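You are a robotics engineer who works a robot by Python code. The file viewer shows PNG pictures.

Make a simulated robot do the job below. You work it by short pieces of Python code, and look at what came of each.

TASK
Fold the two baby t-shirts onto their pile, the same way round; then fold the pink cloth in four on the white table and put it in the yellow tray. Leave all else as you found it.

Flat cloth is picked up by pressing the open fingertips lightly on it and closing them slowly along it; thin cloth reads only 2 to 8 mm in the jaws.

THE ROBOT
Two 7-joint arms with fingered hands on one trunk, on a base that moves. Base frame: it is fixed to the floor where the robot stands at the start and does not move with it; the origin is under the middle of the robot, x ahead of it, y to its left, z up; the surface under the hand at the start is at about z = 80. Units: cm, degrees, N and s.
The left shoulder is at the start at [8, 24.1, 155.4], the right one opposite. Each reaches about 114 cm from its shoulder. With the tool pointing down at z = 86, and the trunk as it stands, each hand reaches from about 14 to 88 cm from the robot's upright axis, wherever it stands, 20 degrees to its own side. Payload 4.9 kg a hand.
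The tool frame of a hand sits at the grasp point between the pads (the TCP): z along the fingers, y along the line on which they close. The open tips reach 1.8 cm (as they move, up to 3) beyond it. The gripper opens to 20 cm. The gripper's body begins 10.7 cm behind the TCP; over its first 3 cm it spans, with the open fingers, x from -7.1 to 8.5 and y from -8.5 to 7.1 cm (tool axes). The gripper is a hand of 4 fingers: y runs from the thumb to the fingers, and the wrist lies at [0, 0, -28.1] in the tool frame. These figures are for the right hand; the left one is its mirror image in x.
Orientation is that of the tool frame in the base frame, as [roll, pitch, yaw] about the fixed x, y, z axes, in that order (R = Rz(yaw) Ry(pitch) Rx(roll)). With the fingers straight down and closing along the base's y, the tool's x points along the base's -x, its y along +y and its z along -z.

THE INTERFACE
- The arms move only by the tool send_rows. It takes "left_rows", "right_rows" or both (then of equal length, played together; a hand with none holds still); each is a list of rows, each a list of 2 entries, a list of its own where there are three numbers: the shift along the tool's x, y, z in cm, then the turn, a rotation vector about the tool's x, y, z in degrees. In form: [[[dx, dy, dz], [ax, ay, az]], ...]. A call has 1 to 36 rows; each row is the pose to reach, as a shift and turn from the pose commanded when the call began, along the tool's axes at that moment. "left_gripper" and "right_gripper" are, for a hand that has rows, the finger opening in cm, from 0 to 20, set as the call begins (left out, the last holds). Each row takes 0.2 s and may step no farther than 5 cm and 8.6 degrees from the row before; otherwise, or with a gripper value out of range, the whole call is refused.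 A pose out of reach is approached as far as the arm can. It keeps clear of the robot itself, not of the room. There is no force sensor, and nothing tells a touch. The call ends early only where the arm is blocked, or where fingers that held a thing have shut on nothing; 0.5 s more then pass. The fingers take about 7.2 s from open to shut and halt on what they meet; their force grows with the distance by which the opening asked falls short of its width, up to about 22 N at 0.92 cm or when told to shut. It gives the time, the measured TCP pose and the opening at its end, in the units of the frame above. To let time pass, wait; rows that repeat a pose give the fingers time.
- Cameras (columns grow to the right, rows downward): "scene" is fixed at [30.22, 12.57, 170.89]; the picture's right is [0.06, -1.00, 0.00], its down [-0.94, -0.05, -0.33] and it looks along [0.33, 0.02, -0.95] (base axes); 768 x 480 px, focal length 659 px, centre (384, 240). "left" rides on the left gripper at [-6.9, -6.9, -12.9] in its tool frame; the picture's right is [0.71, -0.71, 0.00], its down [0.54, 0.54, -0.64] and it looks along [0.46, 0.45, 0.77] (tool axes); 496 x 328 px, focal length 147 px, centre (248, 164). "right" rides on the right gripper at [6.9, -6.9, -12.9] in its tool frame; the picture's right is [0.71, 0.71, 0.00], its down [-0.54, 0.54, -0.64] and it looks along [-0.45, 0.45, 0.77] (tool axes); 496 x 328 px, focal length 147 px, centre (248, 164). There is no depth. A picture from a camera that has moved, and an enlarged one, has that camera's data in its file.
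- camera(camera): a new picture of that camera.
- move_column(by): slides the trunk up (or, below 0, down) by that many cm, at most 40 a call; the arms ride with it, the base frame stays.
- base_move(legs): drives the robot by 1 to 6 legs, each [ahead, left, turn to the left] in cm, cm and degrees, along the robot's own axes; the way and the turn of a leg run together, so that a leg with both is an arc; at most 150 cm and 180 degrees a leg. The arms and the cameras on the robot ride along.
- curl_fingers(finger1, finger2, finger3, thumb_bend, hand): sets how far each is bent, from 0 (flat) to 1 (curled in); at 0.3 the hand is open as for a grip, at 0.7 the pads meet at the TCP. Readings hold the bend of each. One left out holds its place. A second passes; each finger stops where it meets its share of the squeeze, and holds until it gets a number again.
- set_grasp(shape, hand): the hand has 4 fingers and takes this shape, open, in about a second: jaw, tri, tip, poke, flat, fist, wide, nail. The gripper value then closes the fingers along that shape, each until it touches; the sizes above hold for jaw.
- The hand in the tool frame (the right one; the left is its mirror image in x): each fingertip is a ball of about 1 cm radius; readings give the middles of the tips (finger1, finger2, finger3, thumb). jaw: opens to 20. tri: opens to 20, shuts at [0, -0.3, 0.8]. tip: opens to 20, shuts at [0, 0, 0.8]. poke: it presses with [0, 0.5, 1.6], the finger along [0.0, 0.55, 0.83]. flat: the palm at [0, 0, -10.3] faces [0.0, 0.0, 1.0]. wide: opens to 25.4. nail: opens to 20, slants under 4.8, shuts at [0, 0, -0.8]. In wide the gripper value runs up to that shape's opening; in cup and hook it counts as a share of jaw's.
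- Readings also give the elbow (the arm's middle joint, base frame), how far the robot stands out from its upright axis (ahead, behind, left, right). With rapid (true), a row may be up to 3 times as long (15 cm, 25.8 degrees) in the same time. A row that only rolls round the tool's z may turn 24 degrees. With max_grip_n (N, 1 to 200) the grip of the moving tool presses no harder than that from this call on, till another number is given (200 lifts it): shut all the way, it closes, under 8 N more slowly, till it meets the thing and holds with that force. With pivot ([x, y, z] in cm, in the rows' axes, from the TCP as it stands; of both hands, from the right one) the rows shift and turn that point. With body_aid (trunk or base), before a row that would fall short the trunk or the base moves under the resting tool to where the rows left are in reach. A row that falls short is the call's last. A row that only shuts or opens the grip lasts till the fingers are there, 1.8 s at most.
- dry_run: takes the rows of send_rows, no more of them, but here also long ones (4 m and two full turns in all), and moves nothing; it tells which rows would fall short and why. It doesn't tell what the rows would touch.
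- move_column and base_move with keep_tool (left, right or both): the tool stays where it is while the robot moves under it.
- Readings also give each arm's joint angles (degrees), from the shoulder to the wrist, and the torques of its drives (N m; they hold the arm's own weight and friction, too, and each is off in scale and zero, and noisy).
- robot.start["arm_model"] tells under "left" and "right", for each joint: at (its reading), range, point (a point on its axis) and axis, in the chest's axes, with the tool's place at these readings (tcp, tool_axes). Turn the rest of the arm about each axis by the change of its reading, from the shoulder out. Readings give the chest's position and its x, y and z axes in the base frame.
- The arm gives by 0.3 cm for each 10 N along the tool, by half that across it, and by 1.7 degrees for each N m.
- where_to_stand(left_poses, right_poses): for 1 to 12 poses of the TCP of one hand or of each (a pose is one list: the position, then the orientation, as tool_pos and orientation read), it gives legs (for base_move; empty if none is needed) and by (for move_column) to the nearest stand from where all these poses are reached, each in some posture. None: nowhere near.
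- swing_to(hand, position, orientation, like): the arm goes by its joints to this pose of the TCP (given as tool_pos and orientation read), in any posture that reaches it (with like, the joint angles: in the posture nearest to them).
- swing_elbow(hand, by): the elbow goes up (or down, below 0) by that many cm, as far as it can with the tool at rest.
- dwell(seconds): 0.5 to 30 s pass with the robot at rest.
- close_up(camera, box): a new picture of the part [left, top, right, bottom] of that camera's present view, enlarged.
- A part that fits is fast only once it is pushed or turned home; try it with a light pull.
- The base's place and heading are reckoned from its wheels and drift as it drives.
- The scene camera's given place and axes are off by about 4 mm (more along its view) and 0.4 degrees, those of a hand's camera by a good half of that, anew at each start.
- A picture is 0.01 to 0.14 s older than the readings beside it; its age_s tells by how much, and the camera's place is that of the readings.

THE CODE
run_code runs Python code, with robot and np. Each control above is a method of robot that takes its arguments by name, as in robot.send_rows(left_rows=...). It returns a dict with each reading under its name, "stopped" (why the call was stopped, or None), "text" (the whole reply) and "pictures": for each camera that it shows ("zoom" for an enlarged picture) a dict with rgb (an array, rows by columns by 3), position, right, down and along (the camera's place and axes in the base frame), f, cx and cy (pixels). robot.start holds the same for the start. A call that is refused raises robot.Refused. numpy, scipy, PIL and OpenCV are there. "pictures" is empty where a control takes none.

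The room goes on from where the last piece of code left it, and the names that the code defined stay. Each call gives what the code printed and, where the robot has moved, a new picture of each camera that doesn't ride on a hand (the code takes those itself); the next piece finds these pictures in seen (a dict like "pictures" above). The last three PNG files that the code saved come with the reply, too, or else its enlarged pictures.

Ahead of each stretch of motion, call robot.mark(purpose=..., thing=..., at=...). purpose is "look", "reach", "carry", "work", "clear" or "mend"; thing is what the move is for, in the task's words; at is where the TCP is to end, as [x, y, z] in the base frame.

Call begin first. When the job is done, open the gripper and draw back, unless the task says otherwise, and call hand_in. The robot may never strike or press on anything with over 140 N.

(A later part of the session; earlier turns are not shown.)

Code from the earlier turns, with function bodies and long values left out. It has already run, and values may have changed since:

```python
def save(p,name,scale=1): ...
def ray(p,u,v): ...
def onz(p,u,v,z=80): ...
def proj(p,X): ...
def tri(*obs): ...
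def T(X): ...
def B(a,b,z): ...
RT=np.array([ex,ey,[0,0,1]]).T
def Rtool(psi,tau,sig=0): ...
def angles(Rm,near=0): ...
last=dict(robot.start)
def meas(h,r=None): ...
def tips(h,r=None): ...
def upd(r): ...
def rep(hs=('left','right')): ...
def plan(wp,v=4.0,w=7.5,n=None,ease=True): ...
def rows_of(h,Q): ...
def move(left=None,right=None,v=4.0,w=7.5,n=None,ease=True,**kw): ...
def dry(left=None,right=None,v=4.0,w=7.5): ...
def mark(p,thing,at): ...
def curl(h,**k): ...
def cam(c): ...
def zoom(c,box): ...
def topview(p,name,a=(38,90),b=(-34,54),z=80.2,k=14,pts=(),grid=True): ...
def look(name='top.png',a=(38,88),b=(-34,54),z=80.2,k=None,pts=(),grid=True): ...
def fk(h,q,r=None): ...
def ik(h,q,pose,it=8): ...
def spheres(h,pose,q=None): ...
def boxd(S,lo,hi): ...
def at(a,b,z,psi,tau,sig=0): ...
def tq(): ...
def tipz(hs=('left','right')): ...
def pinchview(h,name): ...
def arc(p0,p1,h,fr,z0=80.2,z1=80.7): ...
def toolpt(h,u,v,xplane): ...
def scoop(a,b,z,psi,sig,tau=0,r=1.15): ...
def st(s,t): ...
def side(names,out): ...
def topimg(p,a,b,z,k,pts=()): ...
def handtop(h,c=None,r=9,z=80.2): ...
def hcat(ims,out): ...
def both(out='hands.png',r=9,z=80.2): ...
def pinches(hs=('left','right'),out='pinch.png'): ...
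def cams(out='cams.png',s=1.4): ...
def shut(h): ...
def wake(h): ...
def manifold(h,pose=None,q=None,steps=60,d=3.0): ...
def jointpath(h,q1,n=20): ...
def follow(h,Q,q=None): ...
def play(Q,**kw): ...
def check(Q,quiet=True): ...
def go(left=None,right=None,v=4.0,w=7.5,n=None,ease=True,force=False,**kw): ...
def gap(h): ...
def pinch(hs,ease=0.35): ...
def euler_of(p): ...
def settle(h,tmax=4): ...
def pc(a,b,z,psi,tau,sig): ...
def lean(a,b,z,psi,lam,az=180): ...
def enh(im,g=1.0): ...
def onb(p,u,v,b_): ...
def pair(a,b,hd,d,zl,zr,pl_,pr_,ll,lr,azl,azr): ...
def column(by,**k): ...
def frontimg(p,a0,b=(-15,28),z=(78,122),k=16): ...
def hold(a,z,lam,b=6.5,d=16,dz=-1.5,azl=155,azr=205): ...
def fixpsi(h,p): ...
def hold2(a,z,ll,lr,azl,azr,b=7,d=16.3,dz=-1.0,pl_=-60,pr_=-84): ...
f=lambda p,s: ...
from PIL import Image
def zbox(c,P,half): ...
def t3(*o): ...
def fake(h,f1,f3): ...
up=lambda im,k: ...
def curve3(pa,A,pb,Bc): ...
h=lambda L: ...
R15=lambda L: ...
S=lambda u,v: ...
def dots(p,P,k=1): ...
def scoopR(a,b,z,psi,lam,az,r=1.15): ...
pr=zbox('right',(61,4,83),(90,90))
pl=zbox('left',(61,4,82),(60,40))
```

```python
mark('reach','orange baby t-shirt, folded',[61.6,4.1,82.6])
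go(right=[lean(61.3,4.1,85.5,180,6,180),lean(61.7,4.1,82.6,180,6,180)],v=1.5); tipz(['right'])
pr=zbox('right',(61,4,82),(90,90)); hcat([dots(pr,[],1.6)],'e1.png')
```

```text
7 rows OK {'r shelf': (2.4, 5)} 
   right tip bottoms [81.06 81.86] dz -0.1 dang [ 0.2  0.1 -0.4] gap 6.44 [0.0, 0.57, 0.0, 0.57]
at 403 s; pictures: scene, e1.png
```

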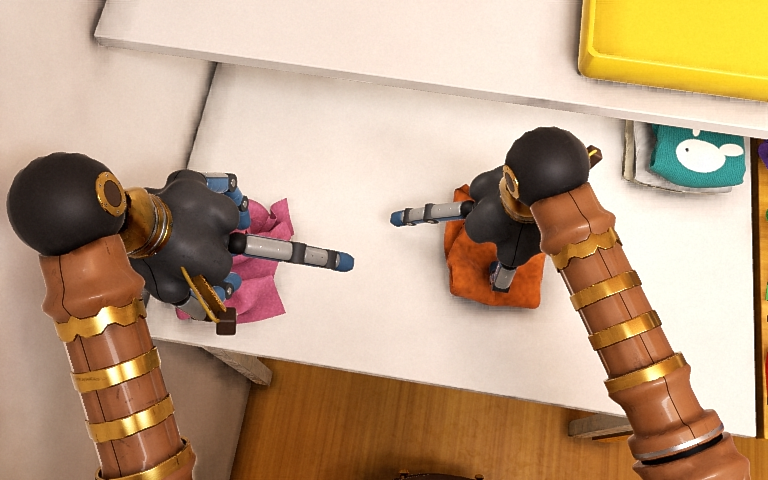

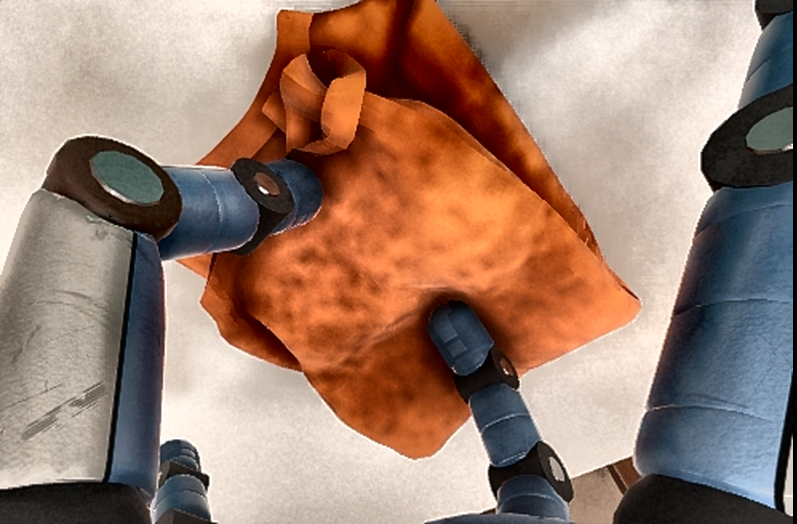

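```python
mark('work','orange baby t-shirt, slide to the table edge',[45.7,4.0,82.2])
go(right=[lean(60,4.1,82.25,180,3.5,180),lean(56,4.1,82.15,180,2,180),lean(45.9,4.0,82.15,180,2,180)],v=1.5); tipz(['right'])
pr=zbox('right',(45,4,82),(105,105)); p=look('t.png',a=(30,66),b=(-14,22))
hcat([np.array(Image.open('t.png').convert('RGB')),dots(pr,[],2)],'e1.png')
```

```text
13 rows OK {'r shelf': (2.5, 0), 'r table': (2.7, 2)} 
   right tip bottoms [80.94 81.22] dz -0.06 dang [ 0.1 -0.1 -0.2] gap 6.36 [0.0, 0.57, 0.0, 0.57]
at 406 s; pictures: scene, t.png, e1.png
```

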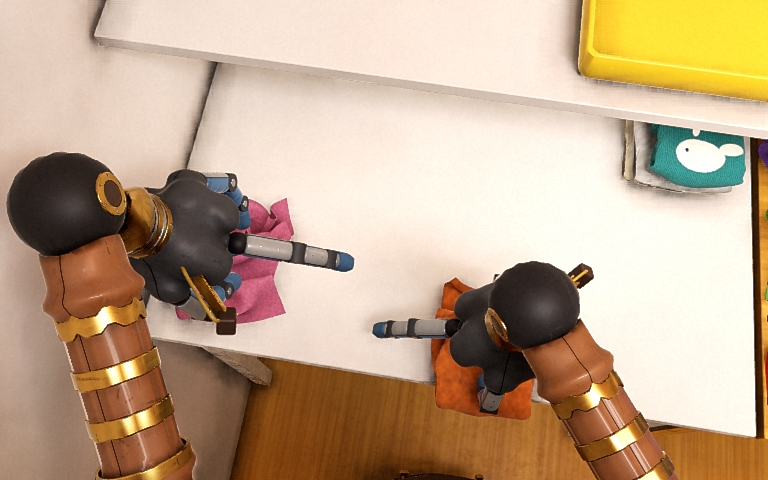

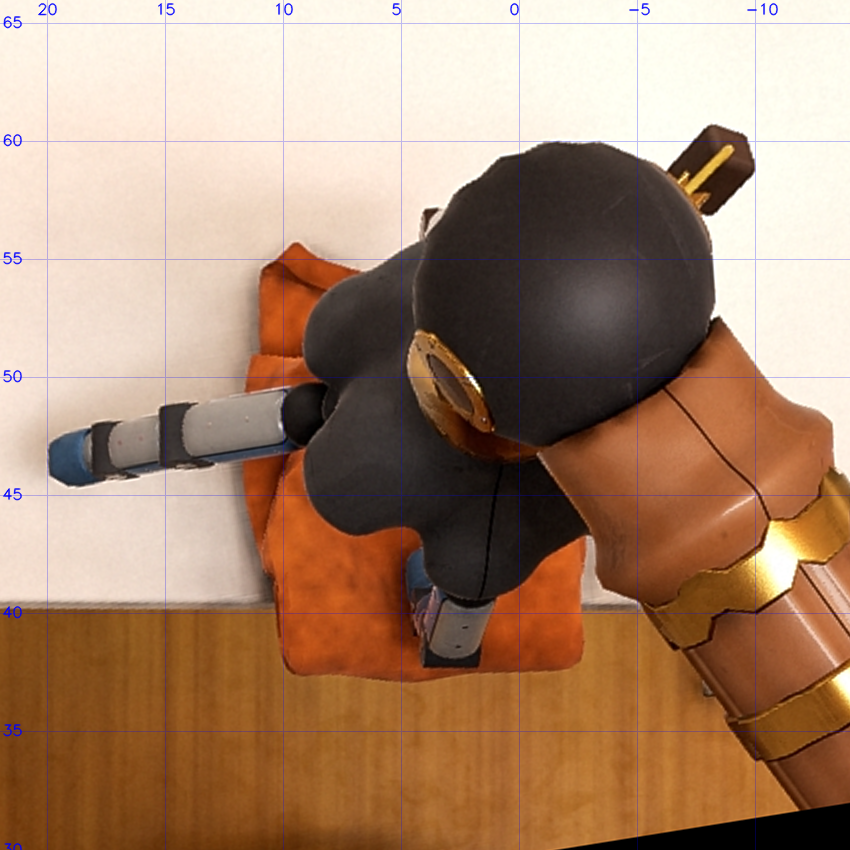

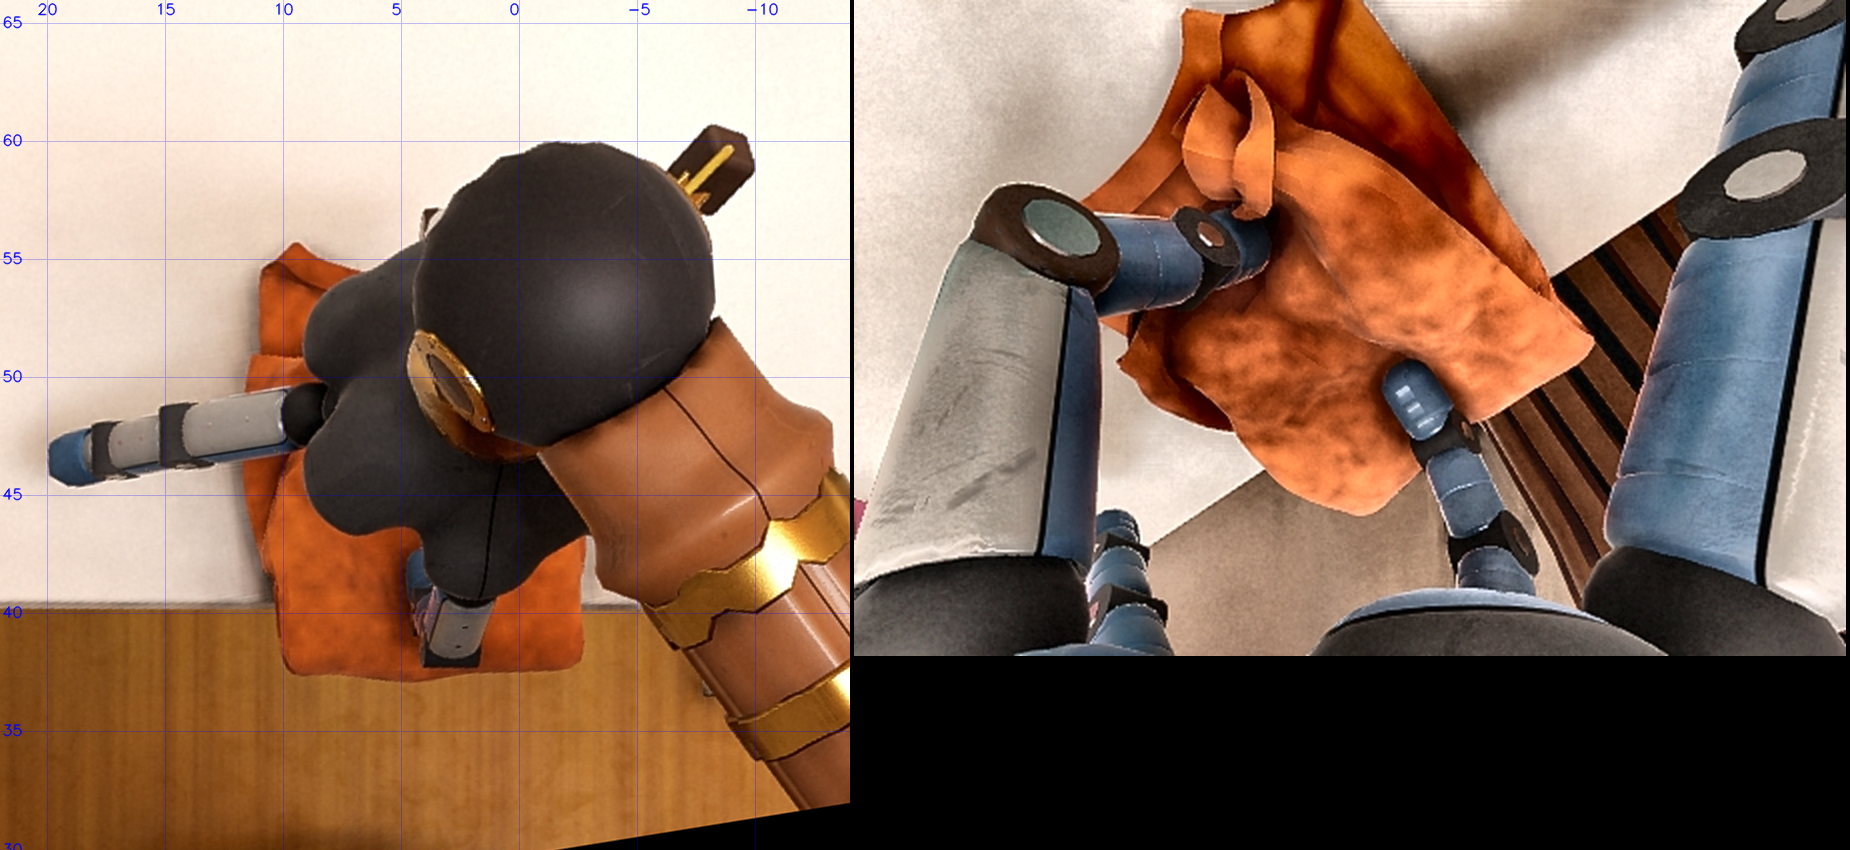

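```python
go(right=[lean(43.4,4.0,82.3,180,0,180)],v=1.3)
mark('reach','orange baby t-shirt, folded end',[39.5,3.8,81.5])
go(right=[lean(43.2,4.0,85.5,180,4,180),lean(41,3.9,88,180,14,180)],v=2)
curl('right',finger2=0.69,thumb_bend=0.3)
go(right=[scoopR(33.5,3.8,86,180,30,180),scoopR(31.6,3.8,81,180,39,180),scoopR(32.3,3.8,76.5,180,42,180)],v=2.2)
print(tips('right').round(1))
P=[(35.5,3.8,z) for z in (76,77,78,79,80,81)]
pr=zbox('right',(37,3.8,79),(105,70)); p=look('t.png',a=(30,66),b=(-14,22))
hcat([np.array(Image.open('t.png').convert('RGB')),dots(pr,P,2)],'e1.png')
```

```text
4 rows OK {'r table': (2.7, 0)} 
6 rows OK {} 
10 rows OK {} 
[[ 32.1 -10.5  78.4]
 [ 32.1   3.8  76.3]
 [ 31.6  18.3  78.8]
 [ 41.7   3.8  85. ]]
at 412 s; pictures: scene, t.png, e1.png
```

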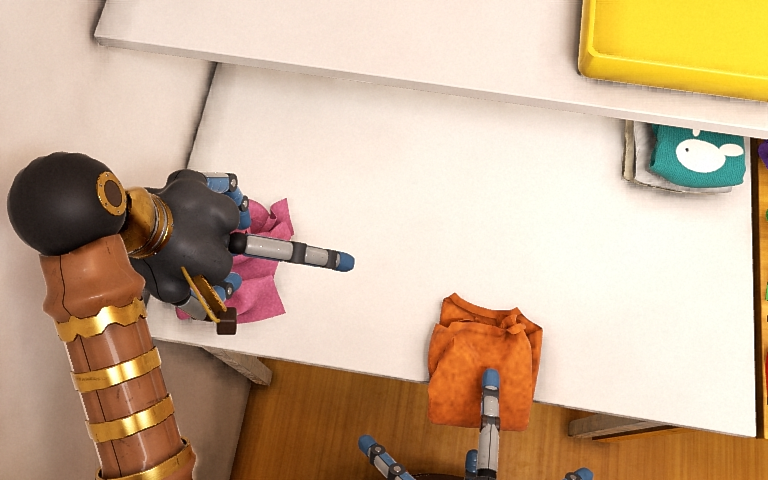

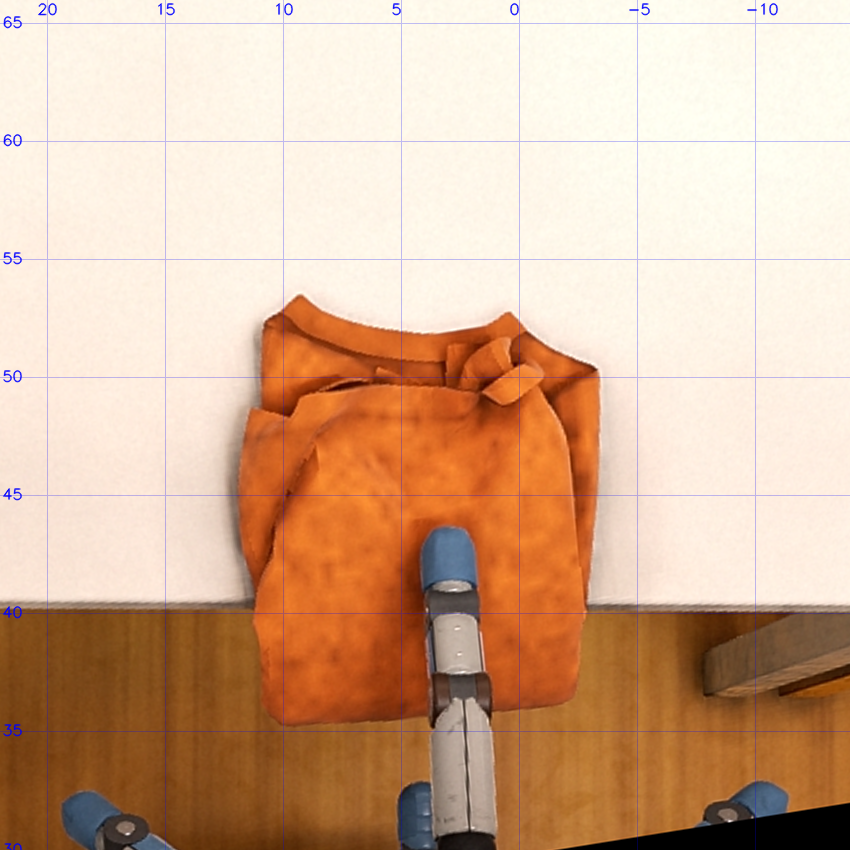

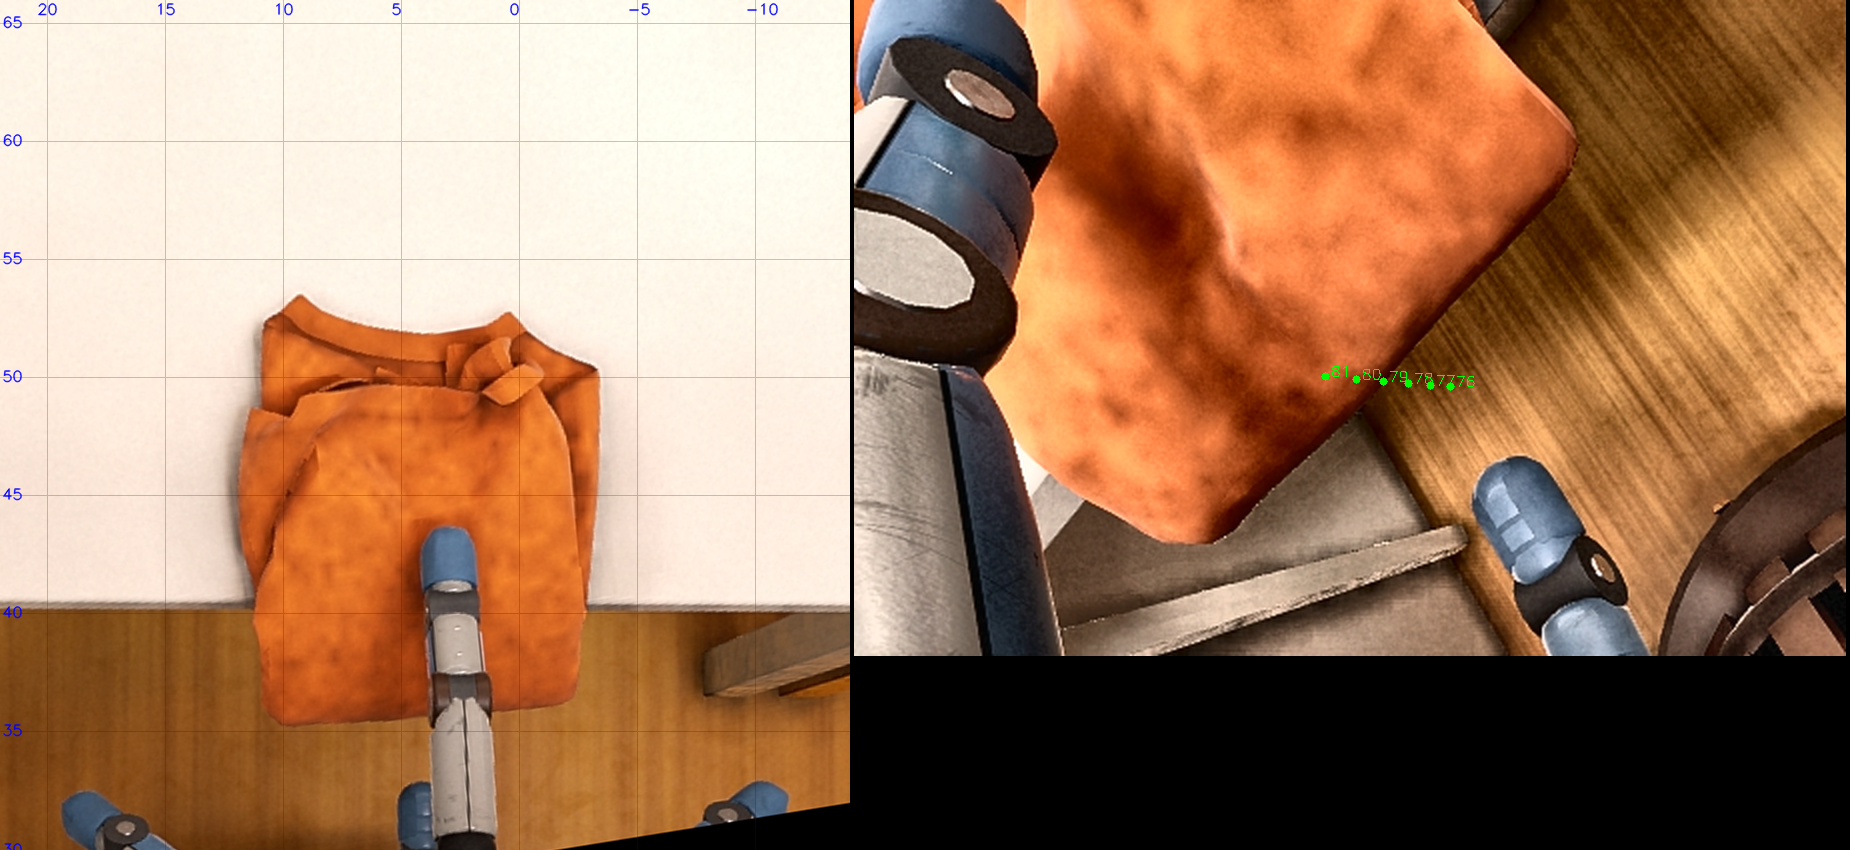

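```python
go(right=[scoopR(35,4.1,76.9,181,42,181),scoopR(38.2,4.2,77.2,182,42,182),scoopR(39.0,4.2,78.5,182,42,182),scoopR(39.1,4.2,80.5,182,43,182)],v=1.5,force=True)
mark('work','orange baby t-shirt, folded end',[40,4.2,81.5])
curl('right',finger2=0.72,thumb_bend=0.72); settle('right',5)
curl('right',finger2=0.72,thumb_bend=0.72)
print(gap('right'),tips('right').round(1))
pr=zbox('right',(39,4,81),(105,70)); p=look('t.png',a=(30,66),b=(-14,22))
hcat([np.array(Image.open('t.png').convert('RGB')),dots(pr,[],2)],'e1.png')
```

```text
9 rows OK {'r table': (0.3, 5)} 
right gap 0.79 [0.0, 0.71, 0.0, 0.69] [[-0.08, 0.72, 0.64], [0.01, -2.0, 1.26]]
0.8013568141170402 [[ 39.3 -10.1  82.5]
 [ 39.    4.2  80.5]
 [ 37.8  18.7  82.8]
 [ 41.3   4.3  82.1]]
at 417 s; pictures: scene, t.png, e1.png
```

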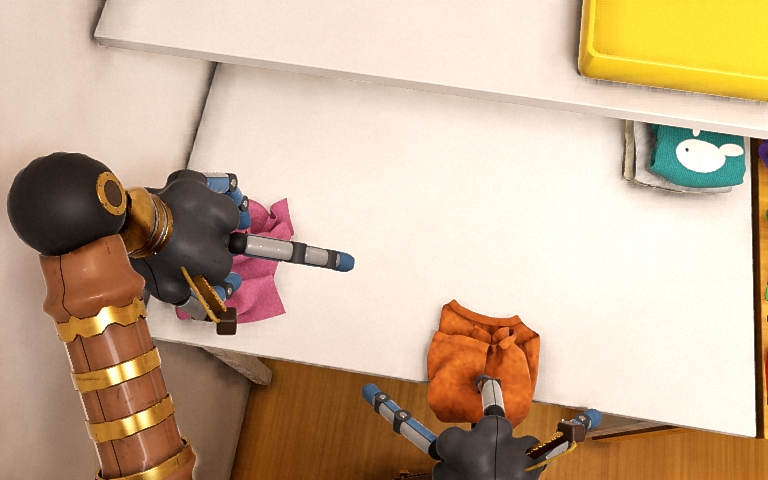

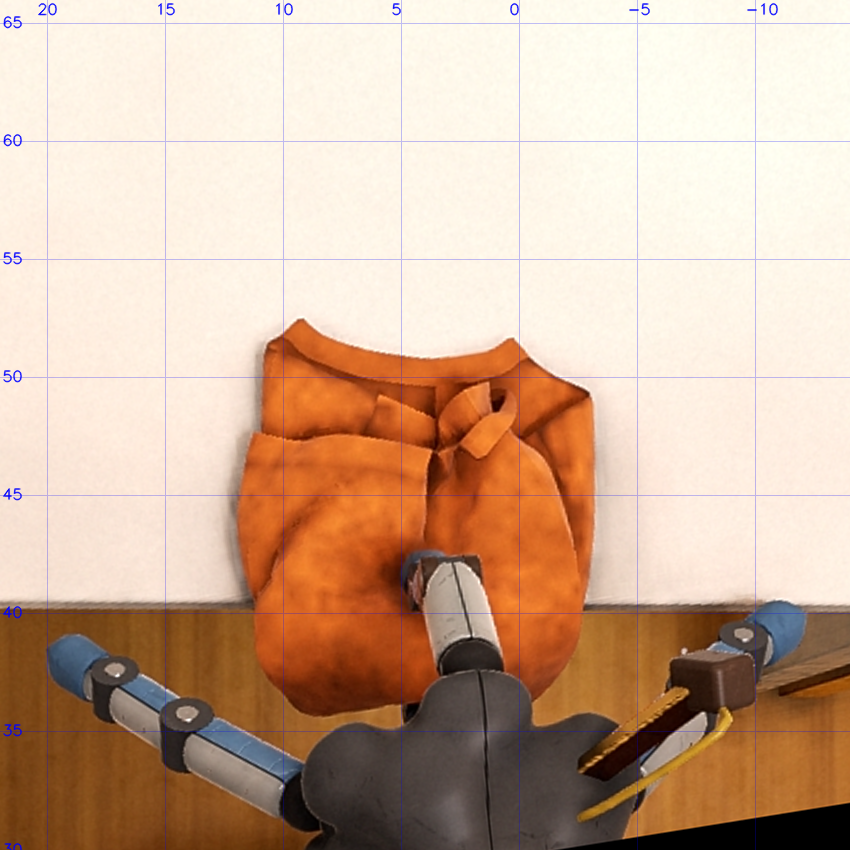

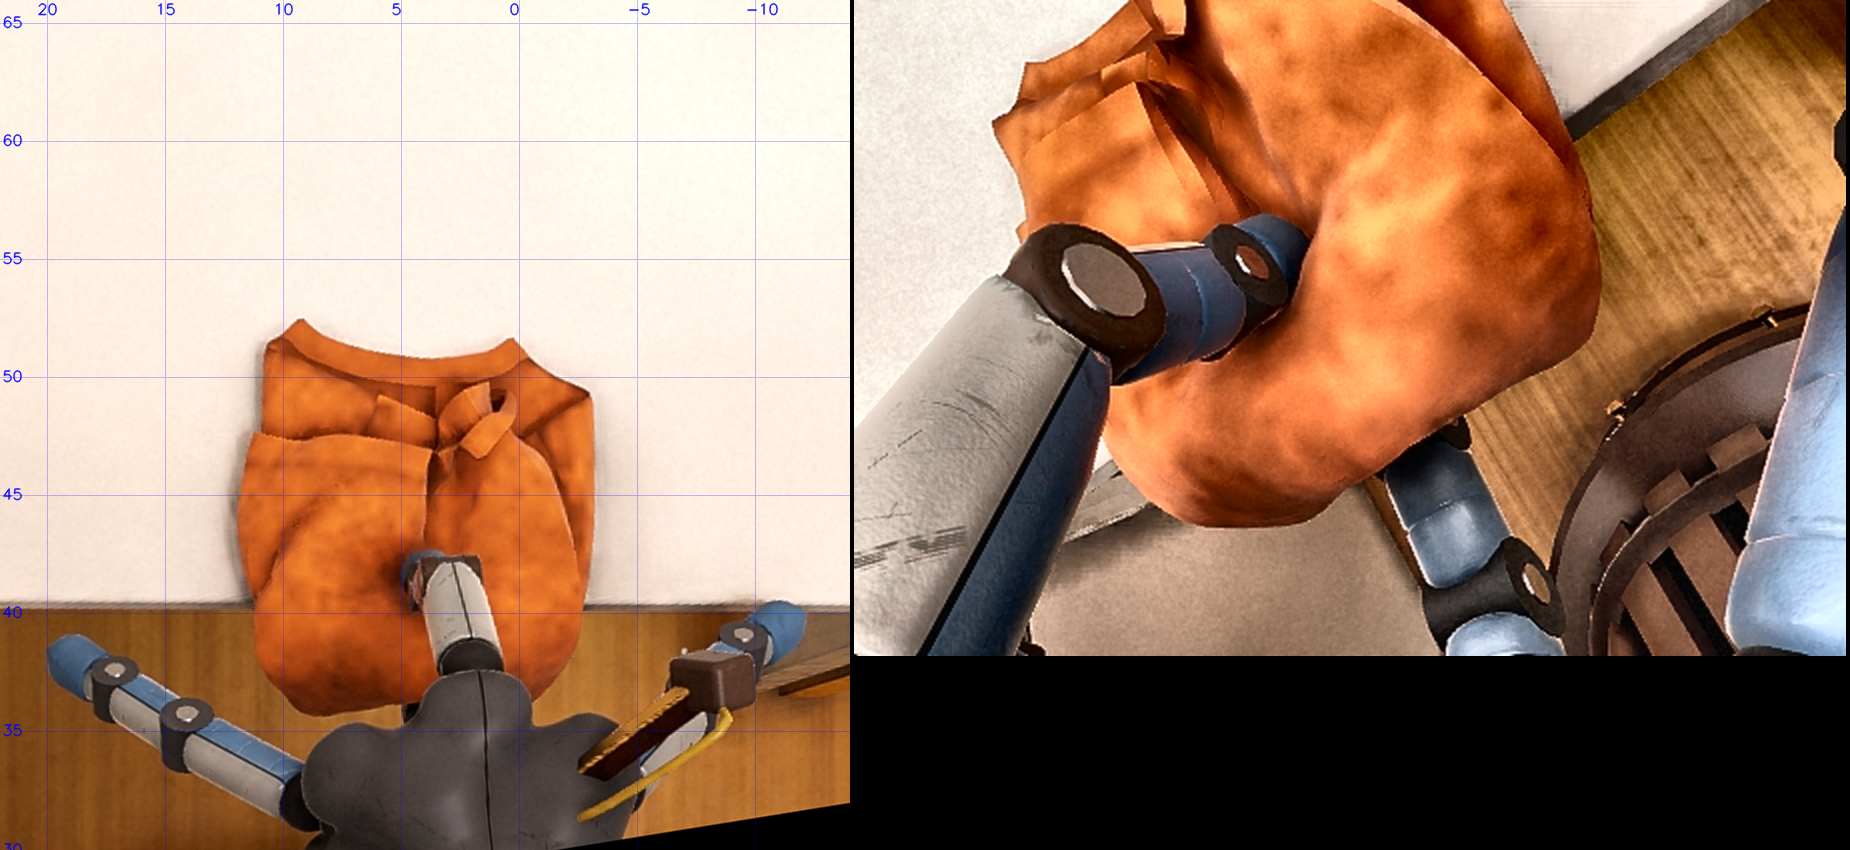

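```python
W1=[lean(41.5,4.2,86,182,38,181),lean(45,4,92,182,28,180),lean(49,2.5,96.5,172,21,180),lean(52,-1,97.5,120,20,180),lean(55,-4,97.5,55,22,180),lean(60,-6,97.5,8,36,180),lean(69,-7,98,0,60,180),lean(80,-8.5,99,0,80,180)]
W2=[lean(86.5,-12,100,0,85,180),lean(88,-21.3,100.8,0,87,180)]
W3=[lean(86.5,-21.3,101,0,87,180),lean(82,-21.3,98.8,0,84,180),lean(78.7,-21.3,95,0,76,180),lean(77.3,-21.3,90.5,0,62,180)]
Q=plan({'right':W1+W2+W3},v=3,w=7.5); check(Q,quiet=False)
Q=dry(right=W1,v=3.5,w=7.8)
```

```text
50 rows OK {'r shelf': (1.5, 35), 'r wall': (7.8, 42), 'r table': (2.5, 0), 'r ik': (-0.0, 49), 'r lim': (6.5, 49), 'arms': (4.3, 6)} {'right': [95.0, -22.0, -66.0, 91.0, -157.0, 29.0, 130.0]}
36 rows: right hand would fall short: row 31, 32, 33, 34, 35, 36 (row 31: joint 1, 7 at its end (1 is at the shoulder); short by 1.2 cm and 128.0 degrees; another posture of the arm reaches the last pose; with body_aid the robot looks for a place from which the rows are in reach)
right fingertips at the last pose, as now bent (base frame): [[78.5, -2.1, 99.2], [78.9, -16.4, 100.0], [75.2, -30.8, 99.3], [78.7, -16.4, 97.2]]
at 417 s; pictures: scene
```

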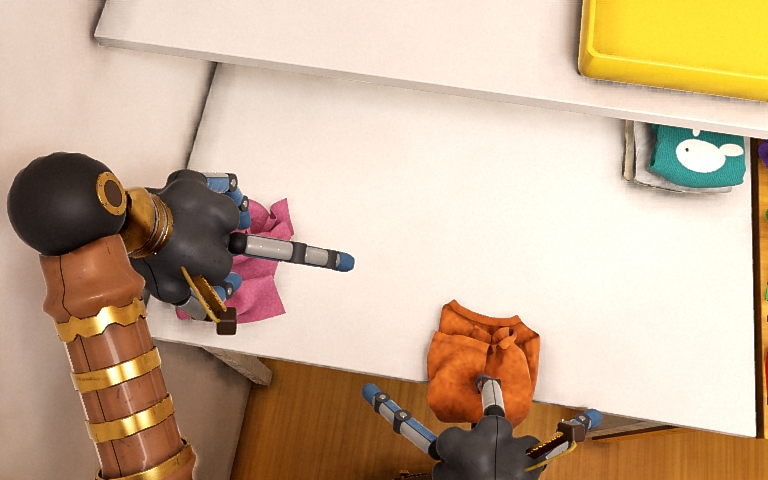

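```python
def jt(Q,h,step=3):
    q=last[h+'_joint angles']
    for i,p in enumerate(Q[h]):
        q,e=ik(h,q,p)
        if i%step==0 or i==len(Q[h])-1: print(i,p[:3].round(0),np.round(q).astype(int).tolist(),round(e,1))
def dryall(wp,v=3,w=7.5):
    Q=plan(wp,v,w); n=len(next(iter(Q.values()))); idx=np.unique(np.linspace(0,n-1,min(36,n)).round().astype(int))
    r=robot.dry_run(**{h+'_rows':rows_of(h,Q[h][idx]) for h in Q}); t=r['text'].split('\n')[0]; print(n,t[:330]); return Q,idx
Q,idx=dryall({'right':W1+W2+W3}); jt(Q,'right')
W1b=[lean(41.5,4.2,86,182,38,181),lean(45,3,92,182,28,180),lean(48,0,96.5,172,21,180),lean(50,-7,98,120,20,180),lean(52,-14,99.5,55,22,180),lean(57,-19,101,8,36,180),lean(64,-21,101.3,0,60,180),lean(74,-21.3,101.5,0,83,180),lean(86.5,-21.3,101.5,0,87,180)]
Q,idx=dryall({'right':W1b+W3[1:]}); check(Q,quiet=False); jt(Q,'right')
```

```text
50 right hand would fall short: row 24, 25, 26, 27, 28, 29, 30, 31, 32, 33, 34, 35, 36 (row 24: joint 1, 7 at its end (1 is at the shoulder); short by 1.2 cm and 129.0 degrees; another posture of the arm reaches the last pose; with body_aid the robot looks for a place from which the rows are in reach)
0 [40.  4. 83.] [-40, -22, -14, 105, -44, -64, -111] 0.0
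3 [43.  4. 90.] [-37, -18, -10, 116, -29, -78, -129] 0.0
6 [48.  3. 97.] [-32, -8, -5, 121, -16, -96, -136] 0.0
9 [50.  1. 98.] [-27, -6, -3, 121, -10, -99, -120] 0.0
12 [51. -0. 98.] [-26, -6, -4, 122, -11, -98, -99] 0.0
15 [52. -2. 98.] [-24, -5, -4, 120, -11, -100, -79] 0.0
18 [53. -3. 98.] [-22, -4, -4, 120, -10, -100, -59] 0.0
21 [54. -4. 98.] [-20, -5, -4, 120, -10, -98, -38] 0.0
24 [55. -4. 98.] [-19, -6, -4, 120, -12, -93, -17] 0.0
27 [57. -5. 98.] [-17, -7, -5, 120, -13, -88, 4] 0.0
30 [61. -6. 98.] [-16, -11, -5, 118, -19, -70, 22] 0.0
33 [69. -7. 98.] [-14, -10, -4, 107, -33, -42, 37] 0.0
36 [78. -8. 99.] [-9, -3, -5, 90, -66, -22, 68] 0.0
39 [ 86. -12. 100.] [-5, 5, -2, 78, -96, -13, 98] 0.0
42 [ 87. -21. 101.] [14, 6, -12, 77, -135, -6, 137] 0.0
45 [ 80. -21.  98.] [59, -6, -50, 87, -118, 3, 113] 0.0
48 [ 77. -21.  92.] [92, -21, -65, 91, -154, 26, 129] 0.0
49 [ 77. -21.  91.] [95, -22, -66, 91, -157, 29, 130] 0.0
48 right hand would fall short: row 25, 26, 27, 28, 29, 30, 31, 32, 33, 34, 35, 36 (row 25: joint 1, 7 at its end (1 is at the shoulder); short by 0.6 cm and 101.0 degrees; another posture of the arm reaches the last pose; with body_aid the robot looks for a place from which the rows are in reach)
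48 rows BAD {'r shelf': (0.7, 38), 'r wall': (10.3, 41), 'r table': (2.5, 0), 'r ik': (-0.2, 40), 'r lim': (13.8, 47), 'arms': (6.5, 6)} {'right': [93.0, -21.0, -66.0, 91.0, 21.0, -28.0, -46.0]}
0 [40.  4. 83.] [-40, -22, -14, 105, -44, -64, -111] 0.0
3 [43.  4. 90.] [-37, -18, -10, 116, -29, -78, -129] 0.0
6 [47.  1. 97.] [-31, -11, -4, 123, -15, -95, -137] 0.0
9 [49. -3. 98.] [-26, -10, -1, 125, -9, -99, -123] 0.0
12 [49. -6. 99.] [-22, -12, -1, 127, -9, -97, -105] 0.0
15 [50. -8. 99.] [-18, -11, -2, 128, -9, -100, -86] 0.0
18 [ 51. -11. 100.] [-14, -11, -2, 128, -8, -101, -68] 0.0
21 [ 51. -13. 100.] [-10, -12, -2, 130, -6, -98, -50] 0.0
24 [ 52. -15. 101.] [-6, -14, -2, 131, -7, -94, -31] 0.0
27 [ 54. -17. 101.] [-2, -15, -3, 131, -6, -90, -13] 0.0
30 [ 58. -20. 102.] [2, -19, -2, 130, -4, -71, 1] 0.0
33 [ 64. -21. 102.] [4, -21, -1, 121, -5, -38, 5] 0.0
36 [ 72. -21. 102.] [10, -14, -5, 102, -11, -6, 10] 0.0
39 [ 81. -21. 102.] [40, -4, -34, 89, -16, 0, 15] 0.0
42 [ 82. -21. 100.] [33, -1, -29, 85, 57, 2, -57] 0.0
45 [ 77. -21.  93.] [84, -17, -61, 90, 32, -20, -50] 0.0
47 [ 77. -21.  91.] [93, -21, -66, 91, 21, -28, -46] 0.0
at 417 s; pictures: scene
```

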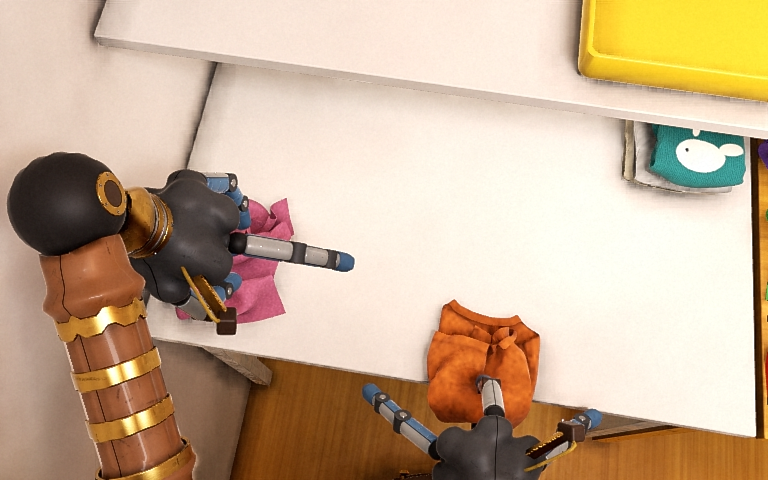

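```python
mark('carry','orange baby t-shirt',[55,-4,97.5])
go(right=[lean(41.5,4.2,86,182,38,181),lean(45,4,92,182,28,180),lean(48.5,3,96.3,176,21,180),lean(51.5,0,97.5,125,20,180),lean(54,-3,97.5,65,21,180),lean(56,-4.5,97.5,25,25,180)],v=2.5,w=7.5)
print(gap('right'))
pl=zbox('left',(56,-4,91),(75,50)); pr=cam('right')
hcat([dots(pl,[(56,-4.5,z) for z in (84,86,88,90)],1.6),up(pr['rgb'],1.6)],'e1.png')
```

```text
30 rows OK {'r table': (2.4, 0)} 
0.5651705596314609
at 424 s; pictures: scene, e1.png
```

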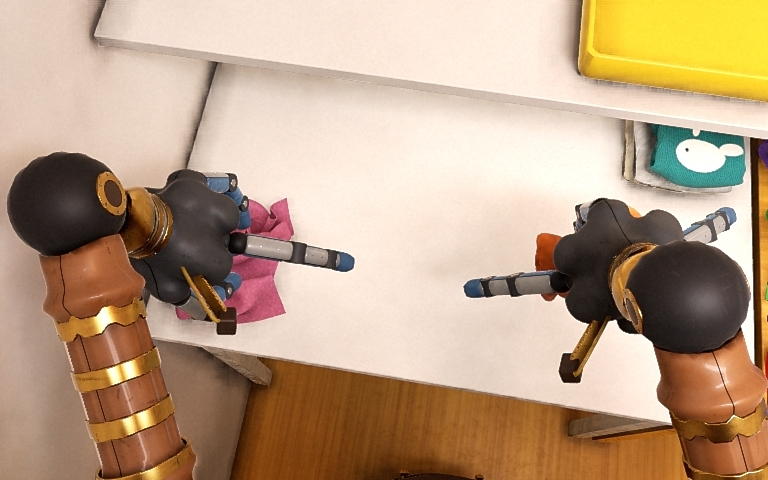

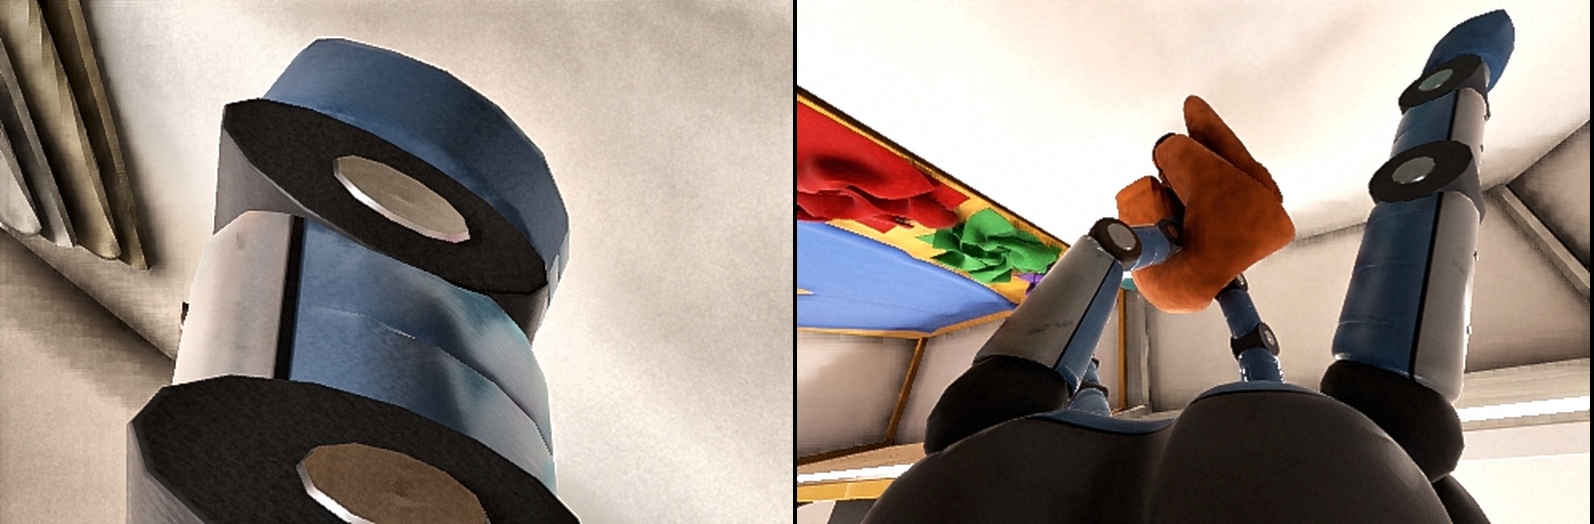

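```python
W1=[lean(60,-6,97.5,6,36,180),lean(69,-7,98,0,58,180),lean(80,-8.5,99,0,76,180),lean(86,-12,99.5,0,79,180),lean(88,-20.5,99.7,0,80,180)]
W3=[lean(85.5,-21.3,99.7,0,80,180),lean(82,-21.3,98.3,0,79,180),lean(78.7,-21.3,95,0,73,180),lean(77.3,-21.3,90.5,0,60,180)]
Q,idx=dryall({'right':W1+W3}); check(Q,quiet=False); jt(Q,'right',2)
WL=[lean(51,35,95.5,-12,17,140),lean(52,34,95,-28,17,150),lean(53,33,94,-48,17,160),lean(54,32,93,-62,17,168),lean(54.5,31.5,92.5,-70,17,172)]
Q=plan({'left':WL,'right':W1},v=2.5); check(Q,quiet=False)
```

```text
23 every row is in reach
23 rows BAD {'r shelf': (0.8, 9), 'r wall': (7.9, 15), 'r table': (7.8, 22), 'r ik': (-0.0, 22), 'r lim': (24.0, 0), 'arms': (13.3, 0)} {'right': [10.0, -4.0, -6.0, 92.0, -4.0, -28.0, 4.0]}
0 [56. -5. 98.] [-17, -7, -6, 121, -12, -91, 3] 0.0
2 [58. -5. 98.] [-16, -8, -6, 120, -14, -85, 13] 0.0
4 [62. -6. 98.] [-15, -11, -6, 118, -19, -69, 23] 0.0
6 [67. -7. 98.] [-14, -10, -5, 111, -28, -50, 32] 0.0
8 [73. -8. 99.] [-12, -7, -4, 101, -39, -34, 42] 0.0
10 [79. -8. 99.] [-10, -2, -4, 91, -54, -23, 56] 0.0
12 [ 84. -11. 100.] [-7, 4, -1, 84, -58, -17, 60] 0.0
14 [ 87. -16. 100.] [-2, 5, 0, 82, -48, -10, 49] 0.0
16 [ 86. -21. 100.] [12, 3, -9, 84, -21, -7, 22] 0.0
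18 [ 80. -21.  98.] [14, -3, -10, 89, -13, -8, 13] 0.0
20 [ 77. -21.  93.] [10, -6, -6, 92, -5, -19, 5] 0.0
22 [ 77. -21.  91.] [10, -4, -6, 92, -4, -28, 4] 0.0
20 rows BAD {'l shelf': (8.6, 19), 'l wall': (6.0, 0), 'l table': (9.5, 18), 'l ik': (-0.0, 19), 'l lim': (8.8, 0), 'r shelf': (0.8, 10), 'r wall': (7.7, 19), 'r table': (13.0, 19), 'r ik': (-0.0, 19), 'r lim': (24.2, 0), 'arms': (12.9, 1)} {'left': [8.0, -4.0, -2.0, 113.0, 5.0, -93.0, -80.0], 'right': [9.0, 5.0, -7.0, 81.0, -28.0, -7.0, 29.0]}
at 425 s; pictures: scene
```

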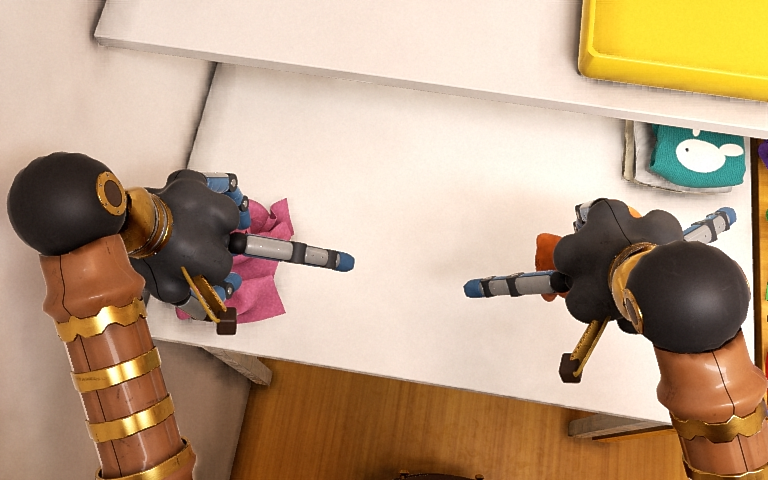

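```python
W1=[lean(60,-5.5,97,6,37,180),lean(68,-6,96.5,0,60,180),lean(77,-6.3,97.2,0,76,180),lean(83,-6.6,98.6,0,80,180),lean(86.5,-7,99.4,0,81,180)]
mark('carry','orange baby t-shirt',[86.5,-7,99.4])
go(left=WL,right=W1,v=2.5); print(gap('right'))
P=[(89,-14,z) for z in (84,86,88,90)]
pl=zbox('left',(85,-12,91),(42,28)); pr=cam('right')
hcat([dots(pl,P,2),up(pr['rgb'],2)],'e1.png')
```

```text
16 rows OK {'r shelf': (1.9, 15)} 
0.7371700714423959
at 430 s; pictures: scene, e1.png
```

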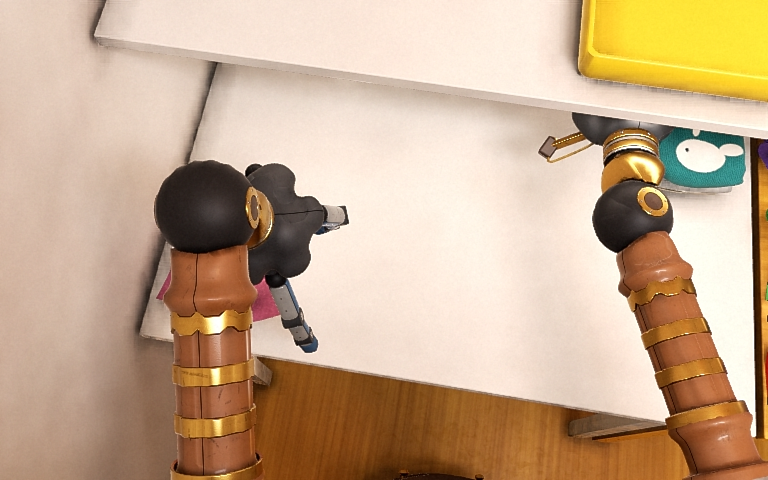

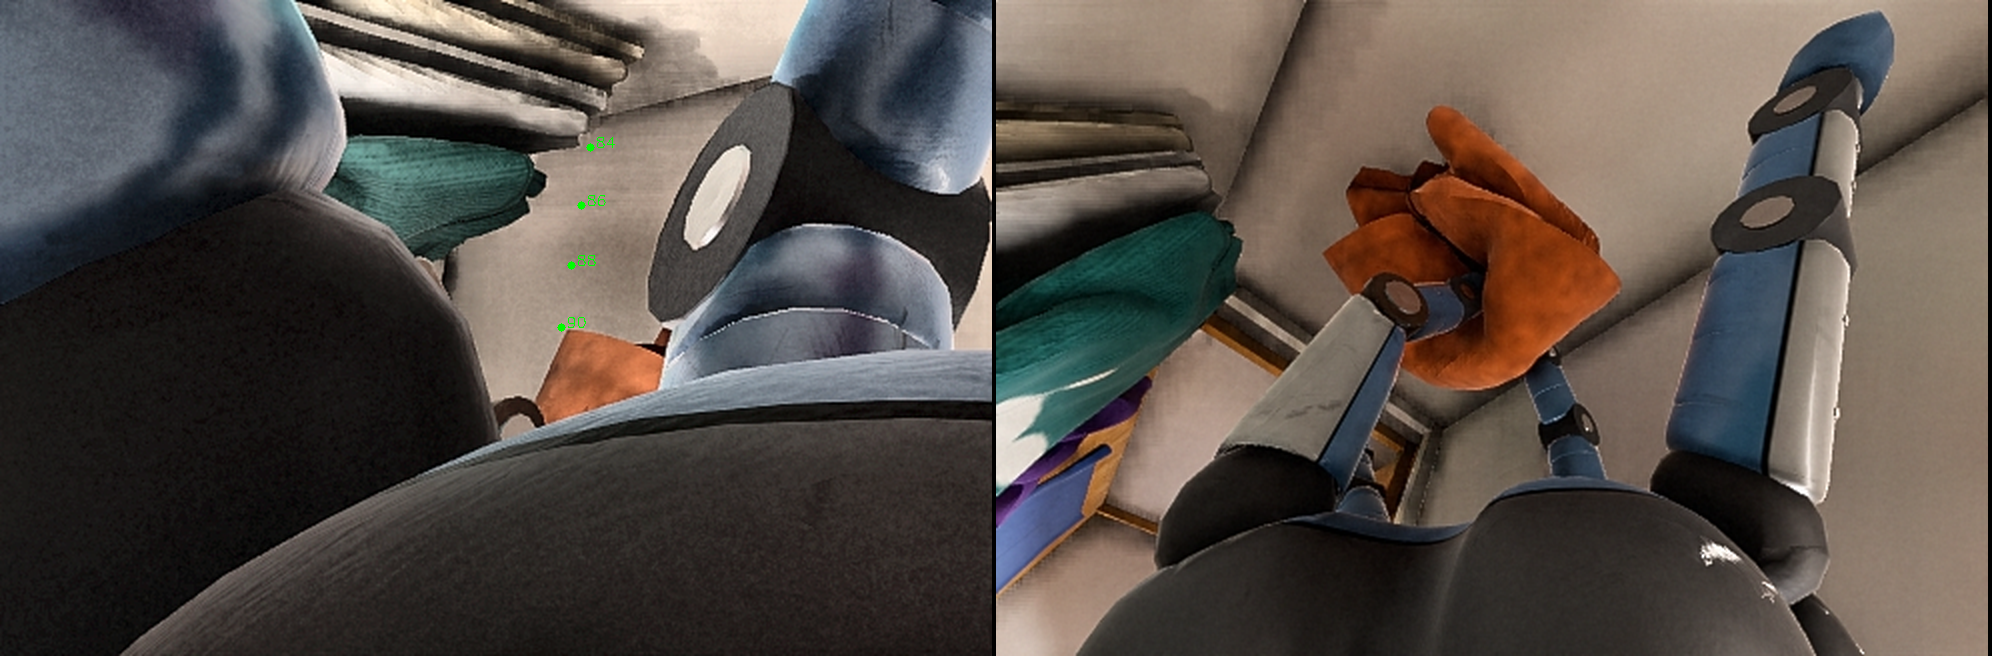

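```python
pz=zbox('right',(91,-7,95),(90,90)); hcat([dots(pz,[],2.4)],'e1.png')
C=tips('right')[[1,3]].mean(0); print(C, T(pr['position']))
def onsph(p,u,v,C,r):
    o,d=ray(p,u,v); o=T(o); d=RT.T@d; d/=np.linalg.norm(d); bq=d@(C-o); disc=bq*bq-((C-o)@(C-o)-r*r)
    return [(o+d*(bq+s*np.sqrt(disc))).round(1) for s in(-1,1)] if disc>0 else ('miss',(o+d*bq).round(1))
for n,(u,v),r in (('chest L',(1432,108),12.8),('hem L',(1412,197),10.2),('chest R',(1350,182),12),('hem R',(1324,256),9.5),('fold L',(1620,285),8),('fold R',(1400,365),8)):
    print(n,onsph(pr,(u-996)/2,v/2,C,r))
print(t3((pl,565/2,331/2),(pr,(1412-996)/2,197/2)),t3((pl,565/2,331/2),(pr,(1324-996)/2,256/2)))
```

```text
[86.62 -6.74 99.33] [71.87  0.05 94.66]
chest L [array([77. , -0.8, 93.4]), array([93.9, -3.4, 89.3])]
hem L [array([79.2, -2.8, 93.6]), array([93.1, -8.2, 91.6])]
chest R [array([77.3, -2.7, 92.9]), array([91.1, -9.6, 88.6])]
hem R [array([79.9, -6.5, 92.6]), array([ 86. , -11.3,  91. ])]
fold L [array([ 81.5,  -0.6, 100. ]), array([ 89.4,  -1.2, 104.4])]
fold R [array([79.2, -7.4, 96.5]), array([ 86.3, -14.7,  98.3])]
(array([78.3, -2.4, 93.4]), [[-1.7, 7.4], [-5.9, -7.7]]) (array([ 88.9, -13.7,  90.2]), [[-0.0, 0.9], [-0.4, -0.3]])
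at 430 s; pictures: e1.png
```

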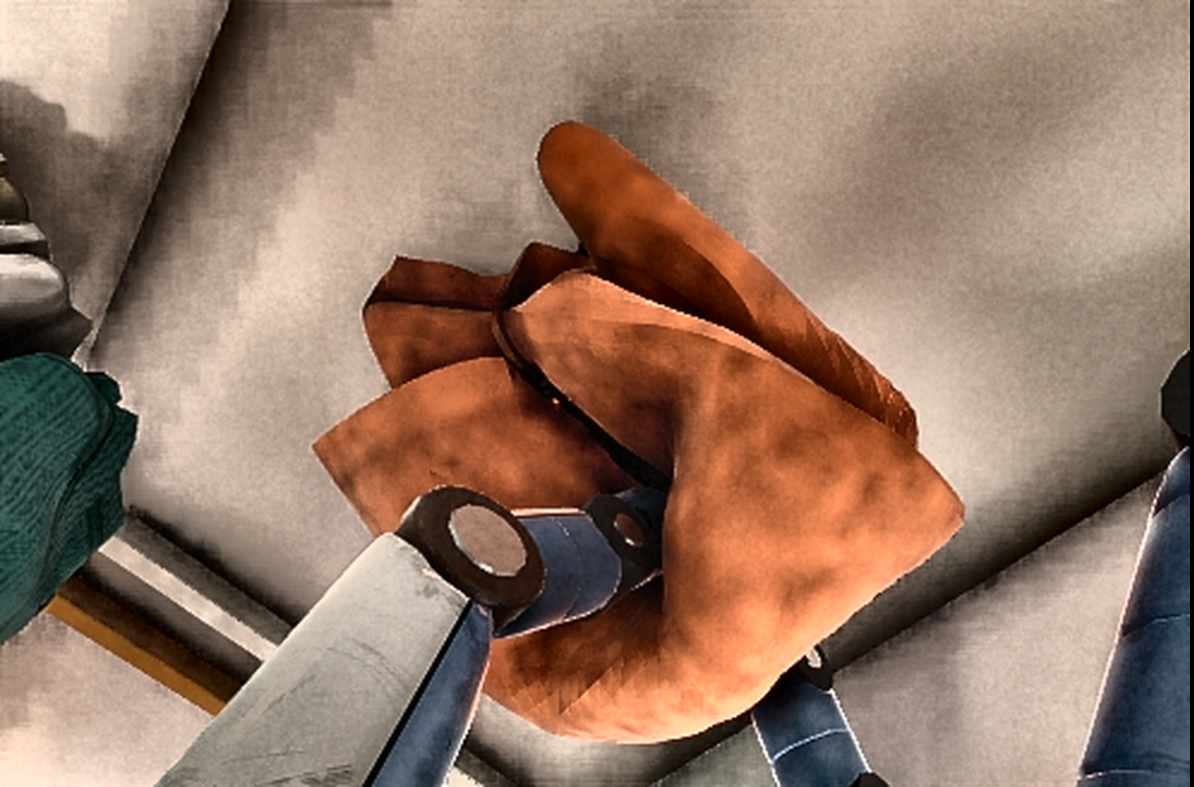

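```python
mark('carry','orange baby t-shirt',[77.6,-21.2,90.5])
go(right=[lean(86.3,-13,99.7,0,81,180),lean(85.5,-19.5,99.7,0,80,180),lean(83.5,-21.1,98.7,0,79,180),lean(81.3,-21.1,96.3,0,76,180)],v=2.2); print(gap('right'))
pl=zbox('left',(84,-21,90),(42,28)); pr=cam('right')
hcat([dots(pl,[],1.6),up(enh(pr['rgb']),2.4)],'e1.png')
```

```text
11 rows OK {'r shelf': (1.4, 6)} 
0.7371700714423994
at 433 s; pictures: scene, e1.png
```

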